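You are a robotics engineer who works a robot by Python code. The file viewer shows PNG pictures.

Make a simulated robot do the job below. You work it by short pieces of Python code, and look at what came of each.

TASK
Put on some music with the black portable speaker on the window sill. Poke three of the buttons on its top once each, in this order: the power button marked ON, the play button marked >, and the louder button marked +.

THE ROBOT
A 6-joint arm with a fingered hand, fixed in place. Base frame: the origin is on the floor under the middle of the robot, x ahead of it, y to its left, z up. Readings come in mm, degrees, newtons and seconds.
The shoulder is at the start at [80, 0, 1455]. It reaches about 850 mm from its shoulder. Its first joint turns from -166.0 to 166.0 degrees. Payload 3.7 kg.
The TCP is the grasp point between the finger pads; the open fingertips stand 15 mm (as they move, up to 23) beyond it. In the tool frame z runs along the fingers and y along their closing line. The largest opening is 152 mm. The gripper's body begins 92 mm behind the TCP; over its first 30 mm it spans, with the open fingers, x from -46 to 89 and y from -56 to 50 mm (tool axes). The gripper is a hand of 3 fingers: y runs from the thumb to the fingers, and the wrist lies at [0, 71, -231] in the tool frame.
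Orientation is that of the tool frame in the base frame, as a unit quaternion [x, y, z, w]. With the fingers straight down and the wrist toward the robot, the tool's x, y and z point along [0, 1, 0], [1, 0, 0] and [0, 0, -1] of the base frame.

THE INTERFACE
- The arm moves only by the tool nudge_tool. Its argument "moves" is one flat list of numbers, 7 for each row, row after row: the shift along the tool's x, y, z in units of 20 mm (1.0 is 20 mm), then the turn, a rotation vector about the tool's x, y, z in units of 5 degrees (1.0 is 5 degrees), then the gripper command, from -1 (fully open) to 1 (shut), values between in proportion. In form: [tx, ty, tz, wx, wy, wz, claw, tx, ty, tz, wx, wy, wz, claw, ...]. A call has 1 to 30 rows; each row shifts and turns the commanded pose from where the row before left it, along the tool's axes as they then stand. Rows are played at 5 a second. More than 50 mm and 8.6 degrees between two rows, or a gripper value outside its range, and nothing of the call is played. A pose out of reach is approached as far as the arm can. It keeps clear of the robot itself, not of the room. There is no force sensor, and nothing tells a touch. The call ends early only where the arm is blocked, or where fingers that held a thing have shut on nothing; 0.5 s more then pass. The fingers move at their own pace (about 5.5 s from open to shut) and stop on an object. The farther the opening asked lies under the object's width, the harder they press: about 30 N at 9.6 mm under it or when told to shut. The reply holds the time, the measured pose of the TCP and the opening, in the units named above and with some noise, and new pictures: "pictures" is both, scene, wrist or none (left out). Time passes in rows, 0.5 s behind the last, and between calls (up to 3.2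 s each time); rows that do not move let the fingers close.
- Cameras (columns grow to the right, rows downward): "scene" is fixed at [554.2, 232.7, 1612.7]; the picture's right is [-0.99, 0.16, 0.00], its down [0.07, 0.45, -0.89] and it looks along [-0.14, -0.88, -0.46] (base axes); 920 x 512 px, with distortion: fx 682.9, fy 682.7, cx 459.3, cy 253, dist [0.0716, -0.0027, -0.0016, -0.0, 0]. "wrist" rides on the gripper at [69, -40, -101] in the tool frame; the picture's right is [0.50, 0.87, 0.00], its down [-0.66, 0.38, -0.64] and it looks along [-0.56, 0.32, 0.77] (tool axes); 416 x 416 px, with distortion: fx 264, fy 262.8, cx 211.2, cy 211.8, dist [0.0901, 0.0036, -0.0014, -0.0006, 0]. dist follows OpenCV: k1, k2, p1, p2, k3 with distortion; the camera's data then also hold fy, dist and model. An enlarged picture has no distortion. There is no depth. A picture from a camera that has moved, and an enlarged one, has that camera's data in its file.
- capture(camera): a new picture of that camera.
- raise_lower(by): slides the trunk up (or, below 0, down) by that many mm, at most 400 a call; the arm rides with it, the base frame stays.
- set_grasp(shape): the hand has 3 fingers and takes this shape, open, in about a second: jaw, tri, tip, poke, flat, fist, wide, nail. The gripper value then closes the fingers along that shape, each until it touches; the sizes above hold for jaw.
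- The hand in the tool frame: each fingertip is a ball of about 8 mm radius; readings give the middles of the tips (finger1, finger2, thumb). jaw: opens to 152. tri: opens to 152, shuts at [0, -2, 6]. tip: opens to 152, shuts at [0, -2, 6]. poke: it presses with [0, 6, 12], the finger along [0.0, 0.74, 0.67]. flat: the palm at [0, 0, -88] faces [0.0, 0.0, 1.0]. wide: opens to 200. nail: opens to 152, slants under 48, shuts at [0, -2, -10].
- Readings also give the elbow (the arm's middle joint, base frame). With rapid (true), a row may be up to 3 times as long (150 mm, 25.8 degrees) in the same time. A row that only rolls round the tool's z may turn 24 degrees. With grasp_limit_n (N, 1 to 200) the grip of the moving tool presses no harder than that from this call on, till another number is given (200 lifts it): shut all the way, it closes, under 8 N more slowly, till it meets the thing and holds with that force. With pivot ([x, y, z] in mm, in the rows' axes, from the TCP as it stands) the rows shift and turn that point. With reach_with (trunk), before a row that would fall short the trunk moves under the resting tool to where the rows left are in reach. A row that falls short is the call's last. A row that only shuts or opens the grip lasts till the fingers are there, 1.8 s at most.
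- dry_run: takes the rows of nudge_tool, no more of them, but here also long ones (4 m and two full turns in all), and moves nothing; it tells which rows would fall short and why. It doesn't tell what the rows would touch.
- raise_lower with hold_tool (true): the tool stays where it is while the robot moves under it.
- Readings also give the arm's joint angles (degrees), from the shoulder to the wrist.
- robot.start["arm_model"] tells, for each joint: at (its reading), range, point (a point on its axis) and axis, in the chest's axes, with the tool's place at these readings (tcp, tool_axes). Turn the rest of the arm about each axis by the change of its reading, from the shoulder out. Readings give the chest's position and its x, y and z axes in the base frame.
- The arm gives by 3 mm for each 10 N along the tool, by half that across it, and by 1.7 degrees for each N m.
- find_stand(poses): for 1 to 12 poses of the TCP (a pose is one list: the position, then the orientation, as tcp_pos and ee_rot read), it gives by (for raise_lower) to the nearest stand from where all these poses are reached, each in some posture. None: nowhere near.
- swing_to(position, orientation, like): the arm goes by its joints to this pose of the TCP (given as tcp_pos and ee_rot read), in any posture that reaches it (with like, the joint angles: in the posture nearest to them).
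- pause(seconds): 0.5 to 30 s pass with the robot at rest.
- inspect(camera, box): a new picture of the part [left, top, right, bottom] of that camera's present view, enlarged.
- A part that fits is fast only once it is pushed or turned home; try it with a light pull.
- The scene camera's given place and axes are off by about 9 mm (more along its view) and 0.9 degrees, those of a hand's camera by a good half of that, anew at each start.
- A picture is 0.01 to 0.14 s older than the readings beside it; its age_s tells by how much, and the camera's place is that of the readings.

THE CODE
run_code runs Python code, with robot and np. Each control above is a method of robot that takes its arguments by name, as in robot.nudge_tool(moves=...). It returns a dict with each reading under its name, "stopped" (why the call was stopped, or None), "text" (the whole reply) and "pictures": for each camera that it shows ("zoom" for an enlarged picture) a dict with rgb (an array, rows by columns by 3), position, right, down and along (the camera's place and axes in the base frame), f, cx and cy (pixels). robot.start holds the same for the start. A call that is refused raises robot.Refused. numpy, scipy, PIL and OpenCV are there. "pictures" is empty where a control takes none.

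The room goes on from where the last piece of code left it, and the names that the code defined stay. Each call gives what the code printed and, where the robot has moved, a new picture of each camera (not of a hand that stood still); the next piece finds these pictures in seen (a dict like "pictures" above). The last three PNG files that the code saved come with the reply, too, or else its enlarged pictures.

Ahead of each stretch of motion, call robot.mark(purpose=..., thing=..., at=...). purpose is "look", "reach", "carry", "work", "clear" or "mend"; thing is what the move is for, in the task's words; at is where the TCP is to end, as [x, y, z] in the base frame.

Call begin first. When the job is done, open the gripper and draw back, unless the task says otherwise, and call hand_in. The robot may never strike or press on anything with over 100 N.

Request:
begin()

```text
The code runs in /workdir/runs/start0.
time_s: 0.0
tcp_pos: [348.8, -500.8, 1172.4]
ee_rot: [0.707, 0.707, 0.0, -0.001]
opening: 151.9
shape: jaw
fingertips: [[72.3, 42.4, 6.5], [-73.3, 41.4, 6.0], [0.0, -84.0, 6.5]]
joint angles: [55.8, 77.7, 0.0, 17.0, -36.0, -115.2, -65.5]
elbow: [271.7, -282.1, 1416.5]
trunk travel left (down, up): [-815.0, 25.0]
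chest position: [-0.3, -0.2, 1455.2]
chest axes: [[1.0, 0.0, 0.0], [0.0, 1.0, 0.0002], [0.0, -0.0002, 1.0]]
at 0 s; pictures: scene, wrist
```

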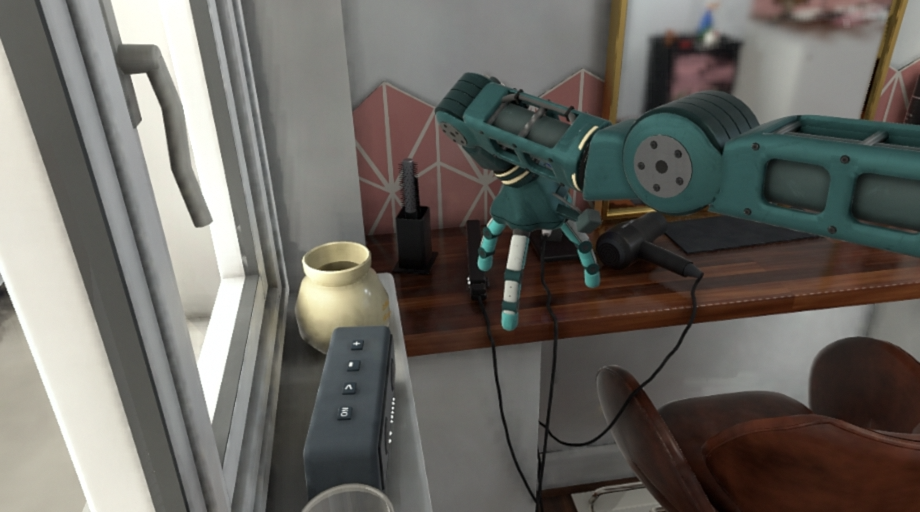

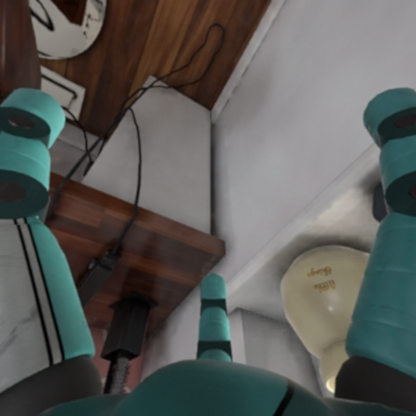

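```python
print({k:v for k,v in robot.start.items() if k!='pictures'})
for k,p in robot.start['pictures'].items(): print(k,{a:b for a,b in p.items() if a!='rgb'})
r=robot.inspect(camera='scene',box=[290,310,430,450])
z1=r['pictures']['zoom']; print({a:b for a,b in z1.items() if a!='rgb'}, z1['rgb'].shape)
r=robot.inspect(camera='scene',box=[220,220,512,512])
z2=r['pictures']['zoom']
print(r['text'])
```

```text
{'stopped': None, 'text': 'time_s: 0.0\ntcp_pos: [348.8, -500.8, 1172.4]\nee_rot: [0.707, 0.707, 0.0, -0.001]\nopening: 151.9\nshape: jaw\nfingertips: [[72.3, 42.4, 6.5], [-73.3, 41.4, 6.0], [0.0, -84.0, 6.5]]\njoint angles: [55.8, 77.7, 0.0, 17.0, -36.0, -115.2, -65.5]\nelbow: [271.7, -282.1, 1416.5]\ntrunk travel left (down, up): [-815.0, 25.0]\nchest position: [-0.3, -0.2, 1455.2]\nchest axes: [[1.0, 0.0, 0.0], [0.0, 1.0, 0.0002], [0.0, -0.0002, 1.0]]', 'time_s': 0.0, 'tcp_pos': [348.8, -500.8, 1172.4], 'ee_rot': [0.707, 0.707, 0.0, -0.001], 'opening': 151.9, 'shape': 'jaw', 'fingertips': [[72.3, 42.4, 6.5], [-73.3, 41.4, 6.0], [0.0, -84.0, 6.5]], 'joint angles': [55.8, 77.7, 0.0, 17.0, -36.0, -115.2, -65.5], 'elbow': [271.7, -282.1, 1416.5], 'trunk travel left (down, up)': [-815.0, 25.0], 'chest position': [-0.3, -0.2, 1455.2], 'chest axes': [[1.0, 0.0, 0.0], [0.0, 1.0, 0.0002], [0.0, -0.0002, 1.0]], 'arm_model': {'at': [55.8, 77.71, 0.0, 17.02, -35.96, -115.17, -65.53], 'range': [[-164.0, 164.0], [-66.0, 124.0], [0.0, 0.0], [2.0, 147.0], [-164.0, 164.0], [-115.0, 55.0], [-172.0, 172.0]], 'point': [[80.0, 0.3, 98.3], [80.0, 0.3, 0.1], [136.2, -82.5, -21.7], [271.6, -281.7, -38.3], [320.2, -353.1, -66.3], [419.9, -499.8, -51.6], [374.8, -499.7, -105.1]], 'axis': [[0.0, -0.0002, -1.0], [-0.827, -0.5621, 0.0001], [0.0, 0.0, 0.0], [-0.827, -0.5621, 0.0001], [0.5602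, -0.8242, 0.0827], [-0.6967, -0.4148, 0.5853], [-0.6438, 0.0016, -0.7652]], 'slides': [False, False, False, False, False, False, False], 'tcp': [348.9, -499.4, -282.1], 'tool_axes': [[0.0005, 1.0, 0.0016], [1.0, -0.0005, -0.0013], [-0.0013, 0.0016, -1.0]]}}
scene {'position': array([ 554.2,  232.7, 1612.7]), 'right': array([-0.9877,  0.1565,  0.    ]), 'down': array([ 0.0716,  0.4519, -0.8892]), 'along': array([-0.1391, -0.8782, -0.4576]), 'f': 682.9, 'cx': 459.3, 'cy': 253.0, 'fy': 682.7, 'dist': array([ 0.0716, -0.0027, -0.0016, -0.    ,  0.    ]), 'model': 'radial', 'age_s': 0.052}
wrist {'position': array([ 309.5, -430.9, 1274.1]), 'right': array([8.660e-01, 5.001e-01, 7.000e-04]), 'down': array([ 0.3834, -0.6648,  0.6411]), 'along': array([ 0.3211, -0.5549, -0.7675]), 'f': 264.0, 'cx': 211.2, 'cy': 211.8, 'fy': 262.8, 'dist': array([ 0.0901,  0.0036, -0.0014, -0.0006,  0.    ]), 'model': 'radial', 'age_s': 0.043}
{'position': array([ 554.2,  232.7, 1612.7]), 'right': array([-0.9877,  0.1565,  0.    ]), 'down': array([ 0.0716,  0.4519, -0.8892]), 'along': array([-0.1391, -0.8782, -0.4576]), 'f': 2506.3, 'cx': 822.6, 'cy': -208.8, 'age_s': 0.052} (511, 920, 3)
1.76 times; it has an f, cx and cy of its own
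at 0 s; pictures: 002_zoom.png, 003_zoom.png
```

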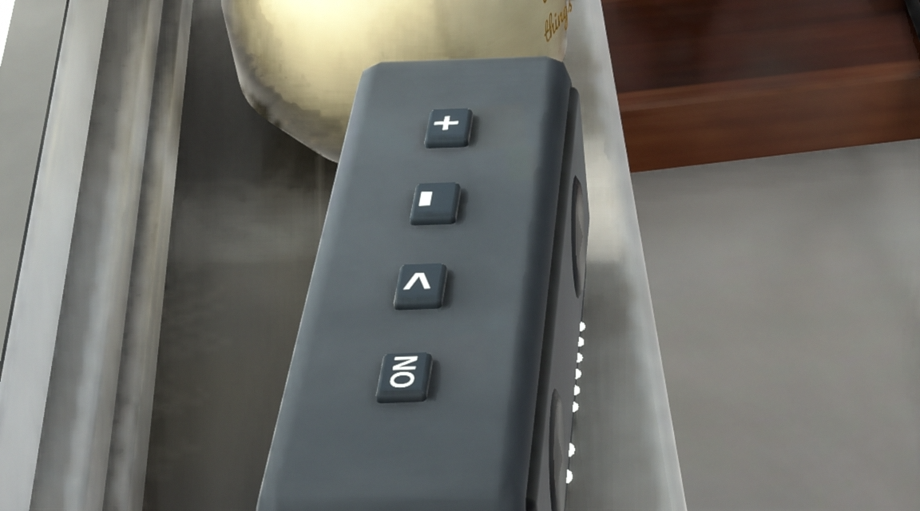

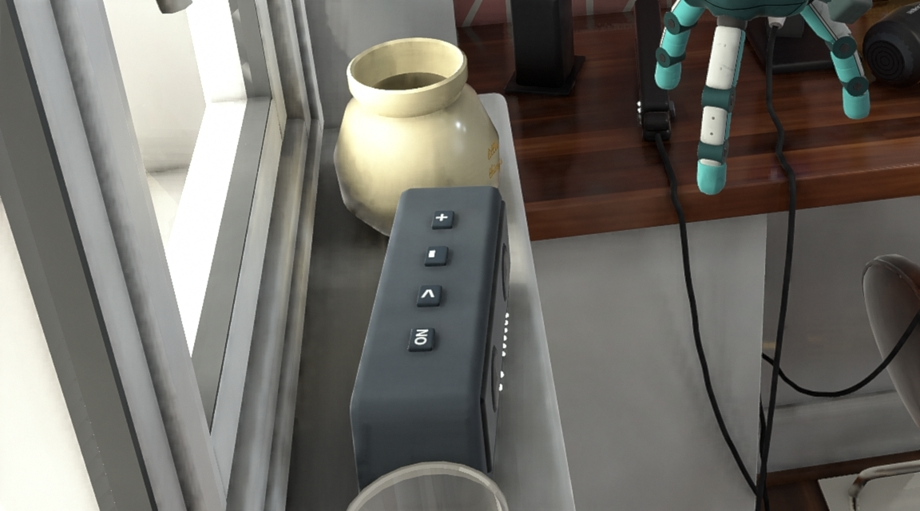

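```python
r=robot.inspect(camera='wrist',box=[216,130,416,410]); w1=r['pictures']['zoom']; print({a:b for a,b in w1.items() if a!='rgb'}, w1['rgb'].shape)
r=robot.inspect(camera='scene',box=[440,190,640,340]); z3=r['pictures']['zoom']; print({a:b for a,b in z3.items() if a!='rgb'}, z3['rgb'].shape)
r=robot.inspect(camera='scene',box=[280,230,430,360]); z4=r['pictures']['zoom']; print({a:b for a,b in z4.items() if a!='rgb'}, z4['rgb'].shape)
print({a:b for a,b in z2.items() if a!='rgb'})
```

```text
{'position': array([ 309.5, -430.9, 1274.1]), 'right': array([8.660e-01, 5.001e-01, 7.000e-04]), 'down': array([ 0.3834, -0.6648,  0.6411]), 'along': array([ 0.3211, -0.5549, -0.7675]), 'f': 404.0, 'cx': 106.5, 'cy': 124.4, 'age_s': 0.043} (416, 416, 3)
{'position': array([ 554.2,  232.7, 1612.7]), 'right': array([-0.9877,  0.1565,  0.    ]), 'down': array([ 0.0716,  0.4519, -0.8892]), 'along': array([-0.1391, -0.8782, -0.4576]), 'f': 2328.0, 'cx': 186.3, 'cy': 214.4, 'age_s': 0.052} (511, 920, 3)
{'position': array([ 554.2,  232.7, 1612.7]), 'right': array([-0.9877,  0.1565,  0.    ]), 'down': array([ 0.0716,  0.4519, -0.8892]), 'along': array([-0.1391, -0.8782, -0.4576]), 'f': 2685.4, 'cx': 868.2, 'cy': 90.5, 'age_s': 0.052} (511, 920, 3)
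{'position': array([ 554.2,  232.7, 1612.7]), 'right': array([-0.9877,  0.1565,  0.    ]), 'down': array([ 0.0716,  0.4519, -0.8892]), 'along': array([-0.1391, -0.8782, -0.4576]), 'f': 1204.2, 'cx': 622.6, 'cy': 58.0, 'age_s': 0.052}
at 0 s; pictures: 004_zoom.png, 005_zoom.png, 006_zoom.png
```

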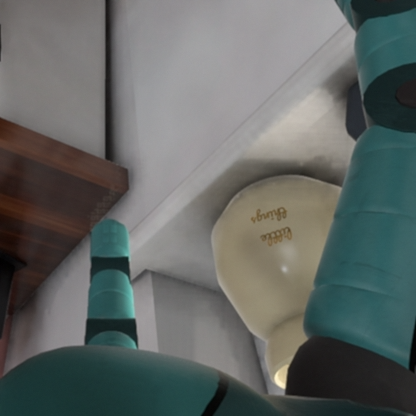

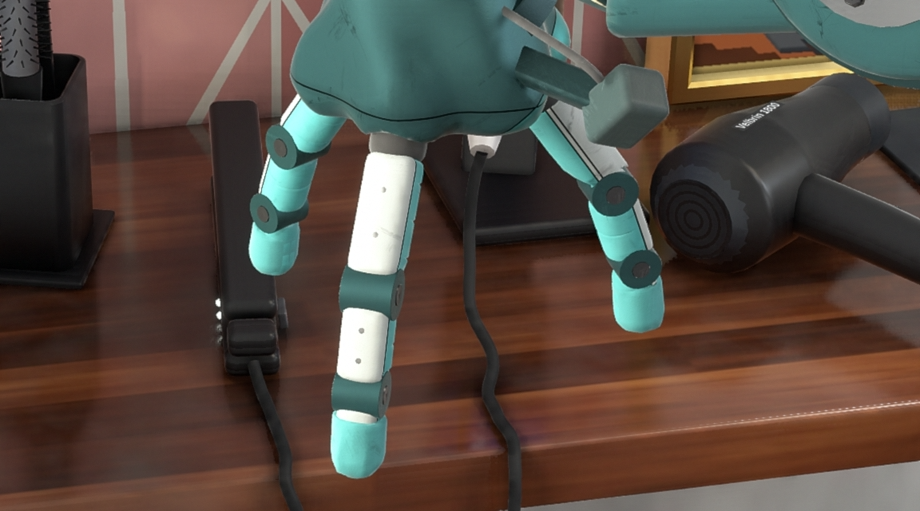

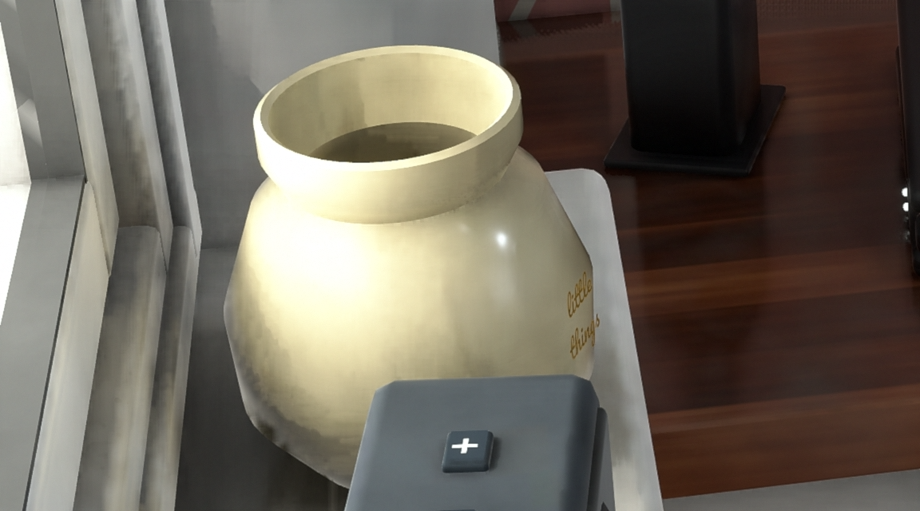

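```python
from scipy.spatial.transform import Rotation as Rot
import cv2
def ray(p,u,v):
    if 'dist' in p:
        K=np.array([[p['f'],0,p['cx']],[0,p['fy'],p['cy']],[0,0,1]])
        x,y=cv2.undistortPoints(np.array([[[u,v]]],float),K,np.array(p['dist']))[0,0]
    else: x,y=(u-p['cx'])/p['f'],(v-p['cy'])/p['f']
    d=x*np.array(p['right'])+y*np.array(p['down'])+np.array(p['along'])
    return np.array(p['position'],float),d/np.linalg.norm(d)
def proj(p,X):
    d=np.array(X,float)-p['position']; c=np.array([d@p['right'],d@p['down'],d@p['along']])
    if 'dist' in p:
        K=np.array([[p['f'],0,p['cx']],[0,p['fy'],p['cy']],[0,0,1]])
        return cv2.projectPoints(c[None],np.zeros(3),np.zeros(3),K,np.array(p['dist']))[0][0,0]
    return np.array([p['cx']+p['f']*c[0]/c[2],p['cy']+p['f']*c[1]/c[2]])
def tri(*rs):
    A=np.zeros((3,3));b=np.zeros(3)
    for o,d in rs:
        M=np.eye(3)-np.outer(d,d);A+=M;b+=M@o
    X=np.linalg.solve(A,b)
    return X.round(1),[round(float(np.linalg.norm(np.cross(X-o,d))),1) for o,d in rs]
def atz(r,z): o,d=r; return o+d*(z-o[2])/d[2]
print('t',tri(ray(z4,573,347),ray(w1,285,213)))
print('l',tri(ray(z4,570,305),ray(w1,290,233)))
print('s',tri(ray(z4,598,320),ray(w1,253,220)))
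s=robot.start;R0=Rot.from_quat(s['ee_rot']).as_matrix()
for t in s['fingertips']:
    X=np.array(s['tcp_pos'])+R0@np.array(t); print(X,proj(z3,X),proj(s['pictures']['wrist'],X),proj(w1,X))
B={'on':(404,375),'play':(420,284),'minus':(434,201),'plus':(448,126)}
for z in [1100,1150,1200,1250,1300]:
    print(z,[atz(ray(z1,*B[k]),z).round(0) for k in B])
print(tri(ray(z4,600,175),ray(w1,128,255)))
```

```text
t (array([ 531.1, -566.7, 1100.7]), [2.7, 2.7])
l (array([ 531.2, -569.3, 1115.9]), [3.1, 3.1])
s (array([ 521. , -586.5, 1098.1]), [3.2, 3.2])
[ 391.19083614 -428.49083614 1165.94230433] [352.09583493 464.53957215] [396.37076082 109.92279483] [375.596089   -23.94313315]
[ 390.19139871 -574.09139871 1166.23777737] [275.1973413  265.81033185] [208.63140262 291.94751456] [102.62048447 246.74854641]
[ 264.79089026 -500.79089026 1166.01882477] [634.34089977 332.27249302] [ 19.24159155 108.06318579] [-170.96161328  -25.97825236]
1100 [array([ 587., -384., 1100.]), array([ 581., -428., 1100.]), array([ 576., -472., 1100.]), array([ 570., -516., 1100.])]
1150 [array([ 584., -324., 1150.]), array([ 579., -363., 1150.]), array([ 574., -403., 1150.]), array([ 569., -443., 1150.])]
1200 [array([ 581., -263., 1200.]), array([ 576., -299., 1200.]), array([ 572., -334., 1200.]), array([ 567., -370., 1200.])]
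1250 [array([ 577., -203., 1250.]), array([ 573., -234., 1250.]), array([ 570., -266., 1250.]), array([ 566., -297., 1250.])]
1300 [array([ 574., -143., 1300.]), array([ 571., -170., 1300.]), array([ 568., -197., 1300.]), array([ 564., -224., 1300.])]
(array([ 508.4, -733.6, 1063.3]), [14.4, 14.4])
at 0 s; pictures: none, as the robot has not moved
```

```python
robot.mark(purpose='reach',thing='power button marked ON on the speaker',at=[580,-335,1160])
r=robot.set_grasp(shape='poke'); print(r['text']); last=r
```

```text
time_s: 1.6
tcp_pos: [348.8, -500.9, 1172.4]
ee_rot: [0.707, 0.707, 0.0, -0.001]
opening: 0.0
shape: poke
fingertips: [[14.3, 7.9, -31.9], [-14.7, 8.0, -32.0], [-0.2, 3.6, 5.9]]
joint angles: [55.8, 77.7, 0.0, 17.0, -36.0, -115.2, -65.5]
elbow: [271.7, -282.1, 1416.5]
trunk travel left (down, up): [-815.0, 25.0]
chest position: [-0.3, -0.2, 1455.2]
chest axes: [[1.0, 0.0, 0.0], [0.0, 1.0, 0.0002], [0.0, -0.0002, 1.0]]
at 2 s; pictures: scene, wrist
```

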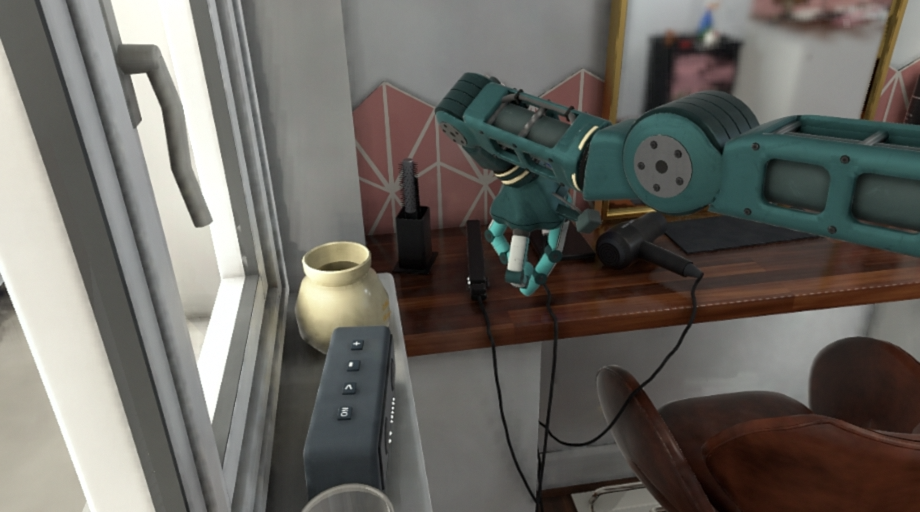

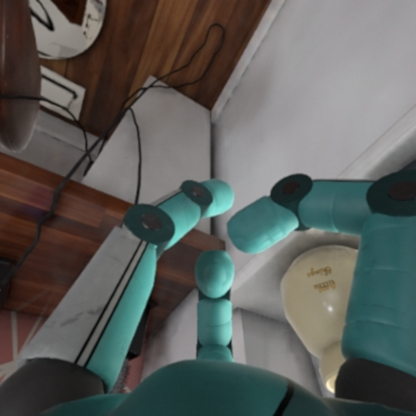

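```python
r=robot.inspect(camera='scene',box=[470,205,610,305]); z5=r['pictures']['zoom']
for t in last['fingertips']+[[0,6,12]]:
    X=np.array(last['tcp_pos'])+R0@np.array(t); print(X,proj(z5,X),proj(seen['wrist'],X))
am=robot.start['arm_model']
def fk(q,chest=np.array([-0.3,-0.2,1455.2])):
    R=np.eye(3);t=np.zeros(3);pts=[]
    for i in range(7):
        p=np.array(am['point'][i]);a=np.array(am['axis'][i])
        pts.append(R@p+t+chest)
        if np.linalg.norm(a)<.5: continue
        Ri=Rot.from_rotvec(a/np.linalg.norm(a)*np.radians(q[i]-am['at'][i])).as_matrix()
        t=t+R@(p-Ri@p);R=R@Ri
    return R@np.array(am['tcp'])+t+chest,R@np.array(am['tool_axes']).T,pts
from scipy.optimize import least_squares
idx=[0,1,3,4,5,6];rg=np.array(am['range'])
def ik(P,R,q0,chest=np.array([-0.3,-0.2,1455.2])):
    def f(x):
        q=np.zeros(7);q[idx]=x;p,r,_=fk(q,chest)
        return np.r_[p-P,200*Rot.from_matrix(r@R.T).as_rotvec()]
    x0=np.clip(np.array(q0)[idx],rg[idx,0]+.01,rg[idx,1]-.01)
    s=least_squares(f,x0,bounds=(rg[idx,0],rg[idx,1]));q=np.zeros(7);q[idx]=s.x
    return q,np.linalg.norm(s.fun)
Rd=np.array([[0,1,0],[1,0,0],[0,0,-1.]]).T
def ori(yaw,tilt): # tilt>0 brings the poking finger nearer to vertical
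    return Rot.from_euler('z',yaw,degrees=True).as_matrix()@Rd@Rot.from_euler('x',tilt,degrees=True).as_matrix()
print(ori(0,48)@[0,.74,.67])
P0=np.array(last['tcp_pos'])
for yaw in [0,45,90,120,150,180,-90,-135,-180]:
  for tilt in [0,20,35]:
    q=np.array(last['joint angles']);mx=0
    for s_ in np.linspace(0,1,16)[1:]:
        q,e=ik(P0+(np.array([578,-380,1180])-P0)*s_,ori(yaw*s_,tilt*s_),q);mx=max(mx,e)
    pts=fk(q)[2]
    print(yaw,tilt,q.round(0),round(mx,1),round(e,1),pts[3].round(0),pts[5].round(0))
sc=seen['scene']
for uv in [(272,430),(285,295),(263,510),(430,505),(395,280)]: print(uv,atz(ray(sc,*uv),1050).round(0))
```

```text
[ 356.74512658 -486.64512658 1204.30898851] [389.01461646 343.92128056] [245.79973136 239.14134222]
[ 356.84523892 -515.64523892 1204.36782852] [360.51947898 288.37648632] [208.01056528 279.58957575]
[ 352.39165109 -501.09165109 1166.49463699] [385.26225486 447.10994039] [215.11484923 200.20319246]
[ 354.78302089 -500.88302089 1160.39153745] [375.14150516 469.19066482] [219.0449331  194.77448027]
[-0.00275038  0.         -0.99824468]
0 0 [  34.   81.    0.   13.  -24. -115.  -40.] 50.3 50.3 [ 365. -190. 1437.] [ 584. -336. 1419.]
0 20 [  30.   83.    0.    5.  -35. -115.  -40.] 96.5 96.5 [ 376. -172. 1450.] [ 602. -303. 1405.]
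0 35 [  28.   83.    0.    2.  -44. -115.  -44.] 131.8 131.8 [ 383. -159. 1446.] [ 611. -278. 1387.]
45 0 [ 31.  80.   0.  13. -39. -97. -80.] 22.0 22.0 [ 373. -177. 1431.] [ 598. -312. 1412.]
45 20 [  25.   77.    0.   13.  -57. -100.  -77.] 38.3 38.3 [ 389. -142. 1413.] [ 627. -252. 1381.]
45 35 [  21.   74.    0.   13.  -70. -102.  -76.] 53.5 53.5 [ 395. -120. 1394.] [ 638. -213. 1347.]
90 0 [  32.   67.    0.   42.  -33.  -86. -127.] 2.0 0.0 [ 359. -173. 1356.] [ 578. -309. 1411.]
90 20 [  25.   81.    0.    2.  -59.  -71. -100.] 31.0 31.0 [ 391. -143. 1438.] [ 623. -250. 1373.]
90 35 [ 20.  76.   0.   2. -77. -75. -87.] 37.0 37.0 [ 399. -116. 1409.] [ 634. -200. 1322.]
120 0 [  35.   61.    0.   57.  -16.  -81. -157.] 2.2 0.0 [ 339. -178. 1319.] [ 543. -319. 1411.]
120 20 [  29.   83.    0.    2.  -40.  -52. -132.] 70.8 70.8 [ 378. -169. 1448.] [ 603. -295. 1390.]
120 35 [  28.   36.    0.   91.  -36.  -60. -151.] 0.0 0.0 [ 280. -107. 1198.] [ 483. -215. 1328.]
150 0 [  34.   85.    0.    2.   -9.  -54. -172.] 51.2 51.2 [ 363. -193. 1461.] [ 578. -339. 1413.]
150 20 [  35.   84.    0.    2.   -9.  -43. -172.] 91.0 91.0 [ 362. -194. 1453.] [ 575. -341. 1399.]
150 35 [  35.   82.    0.    2.   -9.  -33. -172.] 125.6 125.6 [ 361. -196. 1442.] [ 571. -343. 1379.]
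180 0 [  29.   83.    0.    2.  -19.  -50. -172.] 138.2 138.2 [ 381. -164. 1449.] [ 607. -288. 1392.]
180 20 [  30.   82.    0.    2.  -16.  -39. -172.] 158.0 158.0 [ 376. -172. 1443.] [ 598. -301. 1381.]
180 35 [  31.   80.    0.    2.  -15.  -28. -172.] 179.3 179.3 [ 372. -178. 1430.] [ 589. -311. 1359.]
-90 0 [  42.   81.    0.   13.   31. -110.   54.] 42.3 42.3 [ 333. -230. 1434.] [ 529. -407. 1417.]
-90 20 [  47.   79.    0.   13.   46. -115.   56.] 83.8 78.8 [ 312. -250. 1423.] [ 491. -442. 1398.]
-90 35 [  50.   78.    0.   11.   57. -115.   59.] 116.6 106.5 [ 298. -262. 1417.] [ 465. -462. 1375.]
-135 0 [ 44.  80.   0.  13.  40. -90.  92.] 40.8 10.0 [ 327. -237. 1430.] [ 517. -419. 1411.]
-135 20 [ 51.  77.   0.  13.  60. -92.  86.] 68.6 14.4 [ 295. -263. 1410.] [ 462. -465. 1375.]
-135 35 [ 55.  73.   0.  13.  74. -94.  82.] 91.3 22.8 [ 274. -274. 1387.] [ 424. -486. 1335.]
-180 0 [ 42.  85.   0.   2.  29. -63. 131.] 39.8 19.7 [ 336. -228. 1461.] [ 530. -401. 1413.]
-180 20 [ 48.  82.   0.   2.  53. -62. 113.] 61.7 53.3 [ 308. -256. 1442.] [ 479. -447. 1379.]
-180 35 [ 54.  77.   0.   2.  76. -65.  95.] 78.2 68.5 [ 281. -274. 1411.] [ 429. -475. 1325.]
(272, 430) [ 675. -427. 1050.]
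(285, 295) [ 682. -745. 1050.]
(263, 510) [ 674. -306. 1050.]
(430, 505) [ 503. -284. 1050.]
(395, 280) [ 505. -767. 1050.]
at 2 s; pictures: 009_zoom.png
```

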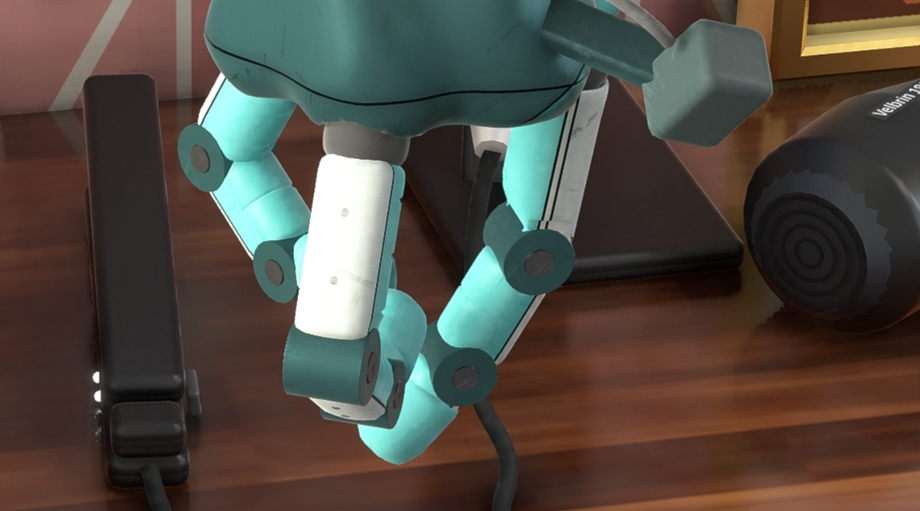

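```python
w=seen['wrist']
for nm,a,b in [('mid',(372,362),(398,190)),('dist',(397,388),(290,188)),('th mid',(539,263),(150,222)),('th dist',(466,377),(196,192))]:
    X,e=tri(ray(z5,a[0]-7,a[1]+15),ray(w,*b)); print(nm,(R0.T@(X-P0)).round(0),e)
for P in [(584,-325,1165),(569,-445,1165),(570,-500,1130)]:
 print(P)
 for yaw in [90,105,120,135,150]:
  for tilt in [10,20,30]:
    q,e=ik(np.array(P),ori(yaw,tilt),[30,50,0,70,-20,-70,-140])
    pts=fk(q)[2]
    print('  ',yaw,tilt,q.round(0),round(e,1),pts[3].round(0),pts[5].round(0))
def atx(r,x): o,d=r; return o+d*(x-o[0])/d[0]
for x in [620,640,660,680]: print(x,[atx(ray(sc,*uv),x).round(0) for uv in [(125,58),(155,55),(205,222)]])
for z in [1100,1150,1200]: print(z,[atz(ray(sc,*uv),z).round(0) for uv in [(348,484),(302,511),(393,511),(336,257),(303,262),(370,255)]])
```

```text
mid [ 57.  23. -46.] [2.3, 2.3]
dist [ 37.  12. -27.] [1.9, 1.9]
th mid [ 16. -28. -46.] [1.9, 1.9]
th dist [ 12. -12. -14.] [1.3, 1.3]
(584, -325, 1165)
   90 10 [  23.   55.    0.   62.  -45.  -92. -125.] 0.0 [ 356. -118. 1289.] [ 584. -215. 1380.]
   90 20 [  20.   51.    0.   67.  -55.  -88. -123.] 0.0 [ 350.  -96. 1268.] [ 584. -180. 1358.]
   90 30 [  16.   47.    0.   68.  -65.  -85. -119.] 0.0 [ 343.  -77. 1249.] [ 584. -148. 1329.]
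   105 10 [  25.   51.    0.   73.  -36.  -87. -140.] 0.0 [ 339. -120. 1266.] [ 556. -219. 1380.]
   105 20 [  22.   45.    0.   79.  -45.  -82. -138.] 0.0 [ 327.  -98. 1239.] [ 546. -185. 1358.]
   105 30 [  19.   40.    0.   83.  -54.  -76. -134.] 0.0 [ 312.  -78. 1216.] [ 538. -154. 1329.]
   120 10 [  27.   47.    0.   80.  -25.  -83. -154.] 0.0 [ 324. -125. 1250.] [ 529. -230. 1380.]
   120 20 [  25.   41.    0.   88.  -31.  -76. -153.] 0.0 [ 307. -105. 1220.] [ 511. -199. 1358.]
   120 30 [  22.   35.    0.   94.  -38.  -68. -149.] 0.0 [ 286.  -85. 1195.] [ 496. -172. 1329.]
   135 10 [  30.   46.    0.   84.  -12.  -80. -168.] 0.0 [ 312. -135. 1242.] [ 507. -247. 1380.]
   135 20 [  29.   39.    0.   93.  -14.  -73. -168.] 0.0 [ 290. -116. 1210.] [ 481. -222. 1358.]
   135 30 [  28.   32.    0.  100.  -18.  -63. -166.] 0.0 [ 265.  -98. 1183.] [ 459. -200. 1329.]
   150 10 [  31.   45.    0.   85.   -4.  -79. -172.] 35.3 [ 307. -138. 1239.] [ 498. -255. 1378.]
   150 20 [  31.   38.    0.   94.   -5.  -71. -172.] 33.0 [ 282. -121. 1206.] [ 469. -234. 1354.]
   150 30 [  31.   30.    0.  101.   -7.  -61. -172.] 29.6 [ 254. -103. 1179.] [ 443. -215. 1325.]
(569, -445, 1165)
   90 10 [  34.   68.    0.   34.  -41.  -73. -122.] 0.0 [ 352. -186. 1361.] [ 569. -335. 1380.]
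   90 20 [  31.   60.    0.   47.  -50.  -73. -122.] 0.0 [ 347. -164. 1315.] [ 569. -300. 1358.]
   90 30 [  29.   54.    0.   53.  -61.  -71. -118.] 0.0 [ 341. -143. 1285.] [ 569. -268. 1329.]
   105 10 [  36.   61.    0.   50.  -30.  -71. -142.] 0.0 [ 334. -187. 1320.] [ 541. -339. 1380.]
   105 20 [  34.   53.    0.   62.  -38.  -68. -140.] 0.0 [ 323. -164. 1277.] [ 531. -305. 1358.]
   105 30 [  32.   46.    0.   70.  -47.  -62. -136.] 0.0 [ 310. -143. 1245.] [ 523. -274. 1329.]
   120 10 [  39.   57.    0.   58.  -17.  -68. -159.] 0.0 [ 318. -192. 1301.] [ 514. -350. 1380.]
   120 20 [  37.   49.    0.   71.  -22.  -64. -158.] 0.0 [ 302. -171. 1258.] [ 496. -319. 1358.]
   120 30 [  36.   42.    0.   79.  -27.  -56. -155.] 0.0 [ 285. -149. 1225.] [ 481. -292. 1329.]
   135 10 [  41.   56.    0.   60.   -6.  -67. -172.] 13.8 [ 309. -198. 1295.] [ 499. -361. 1379.]
   135 20 [  40.   47.    0.   74.   -7.  -61. -172.] 12.2 [ 289. -178. 1250.] [ 473. -335. 1356.]
   135 30 [  40.   40.    0.   83.   -8.  -53. -172.] 9.3 [ 268. -159. 1216.] [ 450. -314. 1328.]
   150 10 [  40.   56.    0.   59.   -5.  -65. -172.] 63.5 [ 313. -195. 1295.] [ 506. -356. 1376.]
   150 20 [  40.   47.    0.   74.   -5.  -60. -172.] 61.4 [ 288. -176. 1247.] [ 473. -332. 1352.]
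   150 30 [  40.   39.    0.   83.   -5.  -51. -172.] 58.0 [ 265. -157. 1213.] [ 448. -312. 1322.]
(570, -500, 1130)
   90 10 [  39.   73.    0.   13.  -45.  -55. -113.] 20.1 [ 342. -211. 1392.] [ 544. -374. 1343.]
   90 20 [  36.   71.    0.   13.  -57.  -55. -104.] 8.7 [ 350. -197. 1380.] [ 558. -349. 1322.]
   90 30 [ 33.  69.   0.  13. -71. -56. -94.] 1.4 [ 356. -182. 1364.] [ 568. -323. 1294.]
   105 10 [  41.   74.    0.   13.  -36.  -47. -130.] 7.1 [ 336. -219. 1392.] [ 533. -388. 1344.]
   105 20 [  38.   60.    0.   38.  -41.  -52. -132.] 0.0 [ 326. -195. 1318.] [ 532. -360. 1323.]
   105 30 [  37.   52.    0.   50.  -50.  -50. -127.] 0.0 [ 313. -173. 1272.] [ 524. -329. 1294.]
   120 10 [  43.   69.    0.   23.  -18.  -45. -156.] 0.0 [ 323. -226. 1368.] [ 515. -405. 1345.]
   120 20 [  42.   55.    0.   50.  -21.  -49. -156.] 0.0 [ 302. -200. 1287.] [ 497. -374. 1323.]
   120 30 [  41.   47.    0.   62.  -27.  -43. -153.] 0.0 [ 285. -178. 1246.] [ 482. -347. 1294.]
   135 10 [  44.   79.    0.    2.   -8.  -31. -172.] 12.8 [ 324. -238. 1422.] [ 505. -414. 1344.]
   135 20 [  44.   54.    0.   53.   -7.  -46. -172.] 18.0 [ 293. -205. 1281.] [ 481. -386. 1321.]
   135 30 [  44.   45.    0.   64.   -8.  -39. -172.] 15.4 [ 271. -184. 1238.] [ 457. -363. 1292.]
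   150 10 [  42.   78.    0.    2.  -13.  -29. -172.] 58.5 [ 333. -228. 1417.] [ 521. -396. 1336.]
   150 20 [  42.   55.    0.   49.   -9.  -43. -172.] 67.8 [ 301. -202. 1288.] [ 495. -379. 1315.]
   150 30 [  43.   44.    0.   64.   -8.  -37. -172.] 65.3 [ 273. -179. 1236.] [ 463. -356. 1284.]
620 [array([ 620.,    6., 1569.]), array([ 620.,  -27., 1563.]), array([ 620.,  -51., 1489.])]
640 [array([ 640.,  -62., 1555.]), array([ 640., -106., 1548.]), array([ 640., -137., 1451.])]
660 [array([ 660., -131., 1542.]), array([ 660., -185., 1533.]), array([ 660., -223., 1413.])]
680 [array([ 680., -200., 1529.]), array([ 680., -264., 1518.]), array([ 680., -309., 1376.])]
1100 [array([ 584., -277., 1100.]), array([ 627., -251., 1100.]), array([ 543., -237., 1100.]), array([ 598., -768., 1100.]), array([ 649., -759., 1100.]), array([ 543., -767., 1100.])]
1150 [array([ 581., -227., 1150.]), array([ 620., -204., 1150.]), array([ 544., -191., 1150.]), array([ 593., -671., 1150.]), array([ 640., -662., 1150.]), array([ 544., -669., 1150.])]
1200 [array([ 578., -178., 1200.]), array([ 613., -157., 1200.]), array([ 545., -145., 1200.]), array([ 589., -573., 1200.]), array([ 631., -566., 1200.]), array([ 545., -572., 1200.])]
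at 2 s; pictures: none, as the robot has not moved
```

```python
for x in [520,530,540,550]: print(x,atx(ray(w1,348,92),x).round(0),atx(ray(w1,348,130),x).round(0))
for z in [1110,1130,1150,1170]: print(z,[atz(ray(z2,*uv),z).round(0) for uv in [(408,188),(495,187),(362,397),(470,400)]])
```

```text
520 [ 520. -484. 1061.] [ 520. -497. 1085.]
530 [ 530. -486. 1051.] [ 530. -500. 1076.]
540 [ 540. -489. 1041.] [ 540. -503. 1067.]
550 [ 550. -491. 1030.] [ 550. -506. 1058.]
1110 [array([ 595., -546., 1110.]), array([ 530., -537., 1110.]), array([ 622., -325., 1110.]), array([ 559., -312., 1110.])]
1130 [array([ 593., -515., 1130.]), array([ 531., -506., 1130.]), array([ 619., -302., 1130.]), array([ 559., -290., 1130.])]
1150 [array([ 592., -484., 1150.]), array([ 532., -476., 1150.]), array([ 616., -280., 1150.]), array([ 558., -269., 1150.])]
1170 [array([ 590., -453., 1170.]), array([ 533., -445., 1170.]), array([ 613., -258., 1170.]), array([ 558., -247., 1170.])]
at 2 s; pictures: none, as the robot has not moved
```

```python
def pose(r): return np.array(r['tcp_pos'],float),Rot.from_quat(r['ee_rot']).as_matrix()
def rows_from(P,R,path,g=1):
    out=[]
    for p,r in path:
        out+=list(R.T@(p-P)/20)+list(np.degrees(Rot.from_matrix(R.T@r).as_rotvec())/5)+[g]
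        P,R=p,r
    return [float(x) for x in out]
Rw=ori(118,20)
P,R=pose(last)
tipT=np.array([0,3.6,5.9])
Pg=np.array([584,-332,1143+8+45])-Rw@tipT
n=22
tt=np.linspace(0,1,n+1); v=np.minimum(1,np.minimum(np.arange(1,n+1),np.arange(n,0,-1))/4); ss=np.cumsum(v)/v.sum()
path=[]
q=np.array(last['joint angles'])
for s_ in ss:
    p=P+(Pg-P)*s_; p[2]+=12*np.sin(np.pi*s_)
    path.append((p,ori(118*s_,20*s_)))
    q0=q.copy();q0[3]=max(q0[3],30)
    q,e=ik(*path[-1],q0);pts=fk(q)[2];print(p.round(0),q.round(0),round(e,1),pts[3].round(0),pts[5].round(0))
mv=rows_from(P,R,path)
print(robot.dry_run(moves=mv)['text'])
```

```text
[ 352. -499. 1173.] [  55.   77.    0.   18.  -37. -115.  -67.] 0.1 [ 274. -280. 1414.] [ 424. -497. 1404.]
[ 358. -494. 1175.] [  54.   77.    0.   20.  -38. -115.  -70.] 1.4 [ 279. -276. 1411.] [ 433. -490. 1404.]
[ 367. -488. 1178.] [  53.   75.    0.   23.  -40. -115.  -74.] 3.1 [ 286. -269. 1404.] [ 446. -479. 1406.]
[ 380. -479. 1181.] [  50.   73.    0.   28.  -43. -115.  -80.] 4.8 [ 294. -260. 1392.] [ 462. -463. 1407.]
[ 392. -470. 1185.] [  48.   71.    0.   34.  -46. -115.  -87.] 5.3 [ 302. -249. 1375.] [ 476. -444. 1409.]
[ 405. -461. 1188.] [  46.   67.    0.   42.  -48. -115.  -94.] 3.6 [ 307. -236. 1356.] [ 487. -423. 1410.]
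[ 417. -452. 1191.] [  44.   64.    0.   50.  -51. -115. -100.] 0.0 [ 312. -224. 1339.] [ 495. -400. 1413.]
[ 429. -444. 1193.] [  42.   63.    0.   53.  -52. -113. -105.] 0.0 [ 317. -213. 1330.] [ 504. -380. 1414.]
[ 442. -435. 1196.] [  40.   61.    0.   57.  -52. -111. -110.] 0.0 [ 322. -202. 1321.] [ 512. -361. 1414.]
[ 454. -426. 1198.] [  38.   60.    0.   61.  -53. -109. -114.] 0.0 [ 326. -192. 1313.] [ 518. -342. 1415.]
[ 467. -417. 1200.] [  36.   58.    0.   64.  -53. -107. -118.] 0.0 [ 329. -182. 1305.] [ 523. -323. 1414.]
[ 479. -408. 1201.] [  34.   57.    0.   67.  -52. -104. -122.] 0.0 [ 331. -172. 1297.] [ 527. -305. 1414.]
[ 492. -399. 1202.] [  33.   55.    0.   70.  -51. -102. -126.] 0.0 [ 332. -162. 1289.] [ 529. -288. 1413.]
[ 504. -391. 1203.] [  31.   54.    0.   73.  -50.  -99. -130.] 0.0 [ 333. -153. 1282.] [ 530. -272. 1411.]
[ 516. -382. 1203.] [  30.   52.    0.   76.  -48.  -96. -134.] 0.0 [ 333. -145. 1275.] [ 530. -257. 1410.]
[ 529. -373. 1204.] [  29.   51.    0.   79.  -46.  -93. -137.] 0.0 [ 332. -137. 1268.] [ 529. -244. 1408.]
[ 541. -364. 1204.] [  27.   50.    0.   81.  -44.  -91. -141.] 0.0 [ 331. -130. 1261.] [ 527. -232. 1405.]
[ 554. -355. 1204.] [  27.   48.    0.   83.  -41.  -88. -145.] 0.0 [ 329. -124. 1255.] [ 524. -222. 1403.]
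[ 566. -346. 1203.] [  26.   47.    0.   85.  -38.  -85. -148.] 0.0 [ 326. -119. 1249.] [ 521. -214. 1400.]
[ 575. -340. 1203.] [  25.   46.    0.   87.  -35.  -83. -151.] 0.0 [ 324. -116. 1245.] [ 519. -209. 1398.]
[ 582. -335. 1203.] [  25.   46.    0.   87.  -33.  -81. -153.] 0.0 [ 323. -115. 1242.] [ 517. -206. 1396.]
[ 585. -333. 1203.] [  25.   46.    0.   88.  -32.  -81. -154.] 0.0 [ 322. -114. 1241.] [ 517. -205. 1395.]
would fall short: row 3, 4, 5, 7, 9, 11, 13, 15, 17, 19, 21 (row 3: joint 3 at its end (1 is at the shoulder); short by 6.0 mm and 2.0 degrees; another posture of the arm reaches the last pose; with reach_with the robot looks for a place from which the rows are in reach)
fingertips at the last pose, as now bent (base frame): [[562.0, -322.0, 1230.0], [589.0, -308.0, 1230.0], [585.0, -332.0, 1197.0]]
at 2 s; pictures: scene, wrist
```

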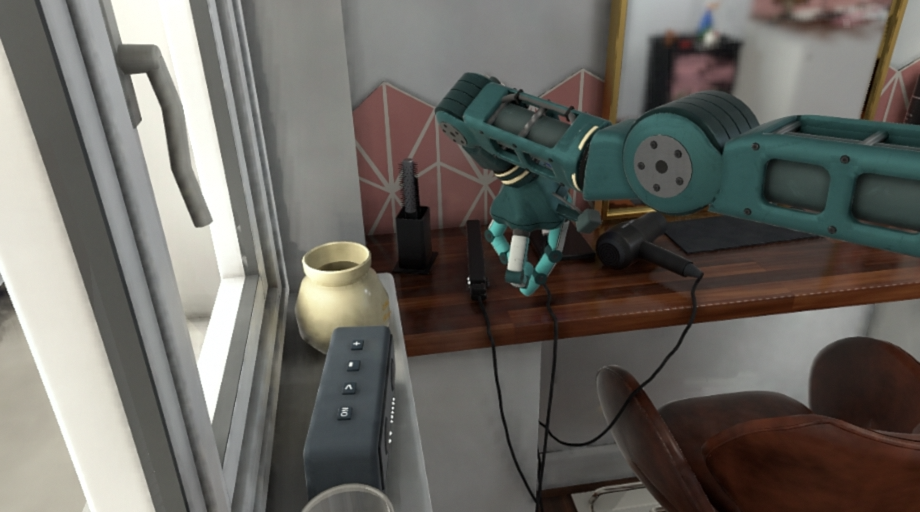

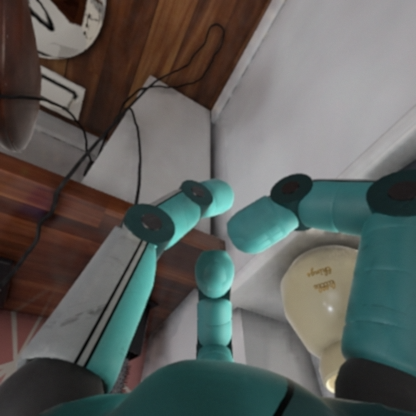

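```python
qs=np.array(last['joint angles']);qg,e=ik(Pg,Rw,[25,46,0,88,-32,-81,-154])
ps,rs,_=fk(qs);dP=P-ps;dR=Rot.from_matrix(R@rs.T).as_rotvec()
path=[]
for s_ in ss:
    p,r,pts=fk(qs+(qg-qs)*s_)
    p=p+dP*(1-s_); r=Rot.from_rotvec(dR*(1-s_)).as_matrix()@Rot.from_matrix(r).as_matrix()
    path.append((p,r));print(p.round(0),r[:,2].round(2),pts[5].round(0))
mv=rows_from(P,R,path)
print(np.array(mv).reshape(-1,7).round(2)[::3])
print(robot.dry_run(moves=mv)['text'])
```

```text
[ 354. -500. 1172.] [ 0.01  0.   -1.  ] [ 423. -497. 1403.]
[ 365. -498. 1170.] [ 0.02  0.   -1.  ] [ 430. -492. 1403.]
[ 381. -495. 1168.] [ 0.05  0.01 -1.  ] [ 439. -484. 1402.]
[ 401. -489. 1166.] [ 0.07  0.01 -1.  ] [ 452. -472. 1402.]
[ 420. -483. 1165.] [ 0.09  0.02 -1.  ] [ 463. -459. 1401.]
[ 438. -475. 1163.] [ 0.11  0.02 -0.99] [ 474. -446. 1401.]
[ 455. -467. 1163.] [ 0.12  0.03 -0.99] [ 484. -432. 1400.]
[ 471. -458. 1163.] [ 0.13  0.03 -0.99] [ 493. -417. 1400.]
[ 485. -449. 1163.] [ 0.13  0.03 -0.99] [ 501. -402. 1399.]
[ 499. -440. 1163.] [ 0.13  0.02 -0.99] [ 508. -386. 1399.]
[ 511. -430. 1164.] [ 0.13  0.01 -0.99] [ 514. -370. 1398.]
[ 522. -420. 1166.] [ 0.13 -0.   -0.99] [ 518. -353. 1398.]
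[ 533. -409. 1168.] [ 0.13 -0.02 -0.99] [ 522. -336. 1398.]
[ 542. -399. 1170.] [ 0.12 -0.04 -0.99] [ 525. -319. 1397.]
[ 551. -389. 1173.] [ 0.12 -0.07 -0.99] [ 527. -302. 1397.]
[ 559. -379. 1177.] [ 0.12 -0.1  -0.99] [ 527. -284. 1397.]
[ 566. -369. 1181.] [ 0.13 -0.14 -0.98] [ 527. -266. 1396.]
[ 572. -358. 1186.] [ 0.13 -0.18 -0.97] [ 525. -249. 1396.]
[ 578. -348. 1192.] [ 0.14 -0.23 -0.96] [ 523. -231. 1396.]
[ 581. -341. 1197.] [ 0.15 -0.27 -0.95] [ 520. -218. 1396.]
[ 584. -336. 1201.] [ 0.16 -0.29 -0.94] [ 518. -209. 1395.]
[ 585. -333. 1203.] [ 0.16 -0.3  -0.94] [ 517. -205. 1395.]
[[ 0.04  0.27  0.04 -0.1   0.01 -0.31  1.  ]
 [ 0.11  1.03  0.15 -0.31 -0.   -1.29  1.  ]
 [-0.05  0.92  0.14 -0.14 -0.03 -1.32  1.  ]
 [-0.19  0.8   0.07  0.04 -0.05 -1.32  1.  ]
 [-0.3   0.67 -0.03  0.22 -0.04 -1.28  1.  ]
 [-0.39  0.52 -0.17  0.38 -0.   -1.22  1.  ]
 [-0.42  0.35 -0.35  0.54  0.05 -1.13  1.  ]
 [-0.1   0.05 -0.12  0.16  0.02 -0.26  1.  ]]
every row is in reach
fingertips at the last pose, as now bent (base frame): [[562.0, -322.0, 1230.0], [589.0, -308.0, 1230.0], [585.0, -332.0, 1197.0]]
at 2 s; pictures: scene, wrist
```

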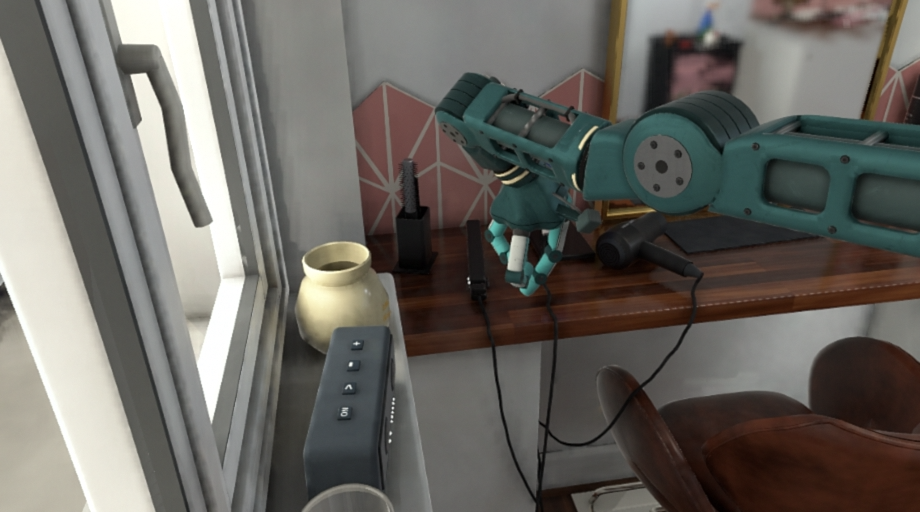

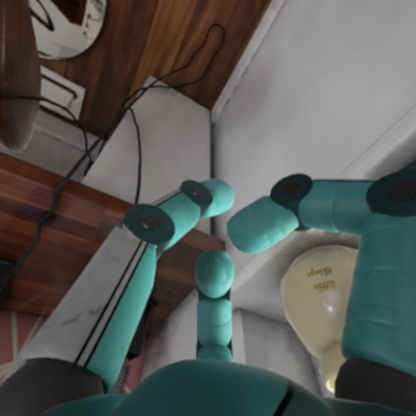

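```python
path2=[]
for s_,(p,r) in zip(ss,path):
    u=min(1,s_/0.65);p=p.copy();p[2]=P[2]+(Pg[2]-P[2])*(3*u*u-2*u**3);path2.append((p,r))
mv=rows_from(P,R,path2)
t=robot.dry_run(moves=mv)['text'];print(t)
if t.startswith('every row'):
    robot.mark(purpose='reach',thing='power button marked ON on the speaker',at=[float(x) for x in Pg.round(0)])
    last=robot.nudge_tool(moves=mv);print(last['text'],Pg,Rot.from_matrix(Rw).as_quat())
```

```text
every row is in reach
fingertips at the last pose, as now bent (base frame): [[563.0, -322.0, 1230.0], [589.0, -308.0, 1230.0], [585.0, -332.0, 1197.0]]
time_s: 6.4
tcp_pos: [582.6, -332.6, 1203.5]
ee_rot: [-0.238, 0.956, -0.169, 0.04]
opening: 0.0
shape: poke
fingertips: [[17.2, 9.9, -34.0], [-16.7, 9.9, -34.3], [-0.5, -0.4, 6.5]]
joint angles: [25.1, 45.6, 0.0, 87.9, -31.9, -81.0, -153.9]
elbow: [325.6, -114.7, 1241.3]
joints allow a turn about the tool's z of: [80.0, -10.0]
trunk travel left (down, up): [-815.0, 25.0]
chest position: [-0.3, 0.1, 1455.2]
chest axes: [[1.0, 0.0, 0.0], [0.0, 1.0, 0.0], [0.0, 0.0, 1.0]] [ 584.64081675 -333.20520103 1202.77545898] [-0.23824656  0.95555475 -0.16849008  0.0420093 ]
at 6 s; pictures: scene, wrist
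```

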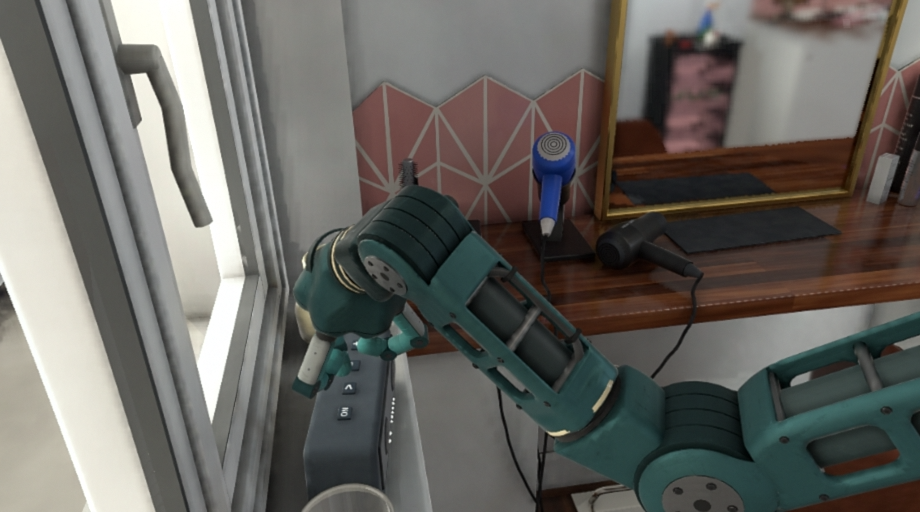

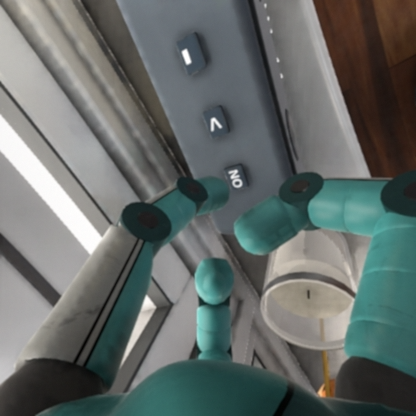

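```python
info=lambda p:print({a:b for a,b in p.items() if a!='rgb'})
r=robot.inspect(camera='wrist',box=[180,145,260,225]); wa=r['pictures']['zoom']; info(wa)
r=robot.inspect(camera='wrist',box=[140,20,270,150]); wb=r['pictures']['zoom']; info(wb)
r=robot.inspect(camera='scene',box=[290,330,410,430]); za=r['pictures']['zoom']; info(za)
print(r.keys())
```

```text
{'position': array([ 525.1, -367.8, 1311.6]), 'right': array([-0.8243,  0.4843, -0.2934]), 'down': array([0.3156, 0.8232, 0.472 ]), 'along': array([ 0.47  ,  0.2964, -0.8313]), 'f': 1373.8, 'cx': 162.4, 'cy': 346.7, 'age_s': 0.04}
{'position': array([ 525.1, -367.8, 1311.6]), 'right': array([-0.8243,  0.4843, -0.2934]), 'down': array([0.3156, 0.8232, 0.472 ]), 'along': array([ 0.47  ,  0.2964, -0.8313]), 'f': 854.4, 'cx': 227.4, 'cy': 604.6, 'age_s': 0.04}
{'position': array([ 554.2,  232.7, 1612.7]), 'right': array([-0.9877,  0.1565,  0.    ]), 'down': array([ 0.0716,  0.4519, -0.8892]), 'along': array([-0.1391, -0.8782, -0.4576]), 'f': 3504.3, 'cx': 1018.3, 'cy': -393.9, 'age_s': 0.049}
dict_keys(['stopped', 'text', '5.13 times; it has an f, cx and cy of its own', 'pictures'])
at 6 s; pictures: 017_zoom.png, 018_zoom.png, 019_zoom.png
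```

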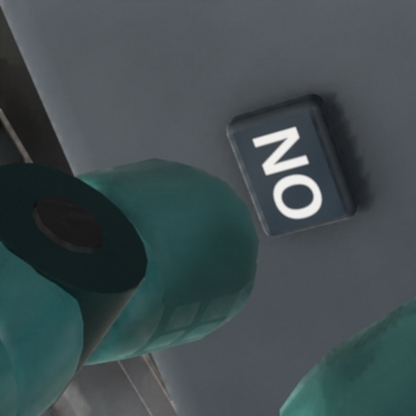

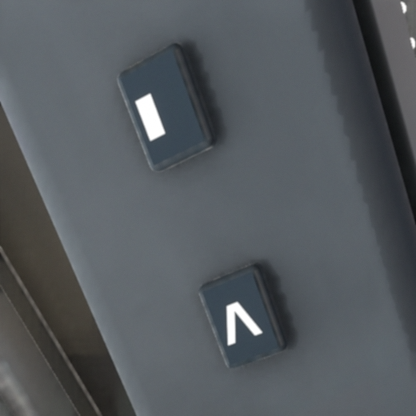

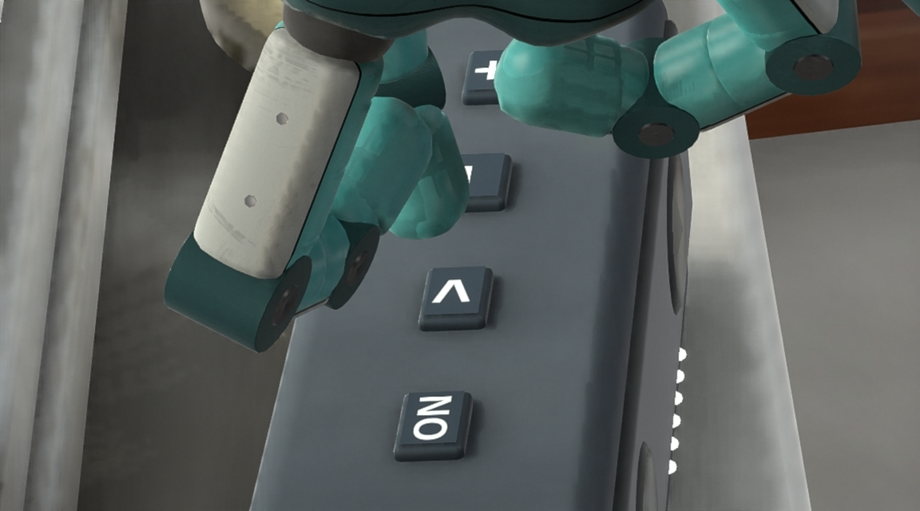

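```python
from PIL import Image, ImageDraw
def white_c(p,box,th=170):
    l,t,r_,b=box;im=p['rgb'][t:b,l:r_].min(2).astype(float);m=im>th;ys,xs=np.nonzero(m);return (xs.mean()+l,ys.mean()+t)
obs={'on':[(z1,white_c(z1,(380,350,430,400))),(wa,white_c(wa,(240,110,335,230)))],
 'play':[(z1,white_c(z1,(398,265,445,300))),(wb,white_c(wb,(215,290,275,355)))],
 'minus':[(z1,white_c(z1,(412,185,455,220))),(wb,white_c(wb,(125,85,175,150)))],
 'plus':[(z1,white_c(z1,(428,110,470,140)))]}
for k,o in obs.items():
    print(k,[np.round(x[1],1) for x in o], tri(*[ray(p,*uv) for p,uv in o]) if len(o)>1 else '')
def overlay(p,st,name,sc=1):
    im=Image.fromarray(p['rgb']).resize((p['rgb'].shape[1]*sc,p['rgb'].shape[0]*sc));d=ImageDraw.Draw(im);P,R=pose(st)
    for t in st['fingertips']:
        X=P+R@np.array(t);u,v=proj(p,X)*sc;rr=8*p['f']/((X-p['position'])@p['along'])*sc
        d.ellipse([u-rr,v-rr,u+rr,v+rr],outline='red');print(name,round(u/sc,1),round(v/sc,1),round(rr/sc,1))
    im.save(name)
overlay(seen['wrist'],last,'o1.png',2);overlay(za,last,'o2.png');overlay(robot.start['pictures']['wrist'],robot.start,'o3.png',2)
```

```text
on [array([403.3, 370.7]), array([288.3, 172.3])] (array([ 585.6, -326.1, 1150.2]), [1.7, 1.7])
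play [array([417.7, 280.6]), array([238.5, 321.2])] (array([ 580.6, -362.8, 1152.3]), [1.4, 1.4])
minus [array([425. , 198.3]), array([149.8, 116.9])] (array([ 577.4, -399.3, 1154.6]), [1.0, 1.0])
plus [array([445.7, 122.4])] 
o1.png 263.0 240.7 22.2
o1.png 214.9 288.7 18.6
o1.png 212.7 196.1 15.9
o2.png 539.6 72.4 42.4
o2.png 378.5 135.9 43.6
o2.png 411.5 194.8 41.0
o3.png 396.4 109.9 19.6
o3.png 208.6 291.9 11.2
o3.png 19.2 108.1 19.7
at 6 s; pictures: o1.png, o2.png, o3.png
```

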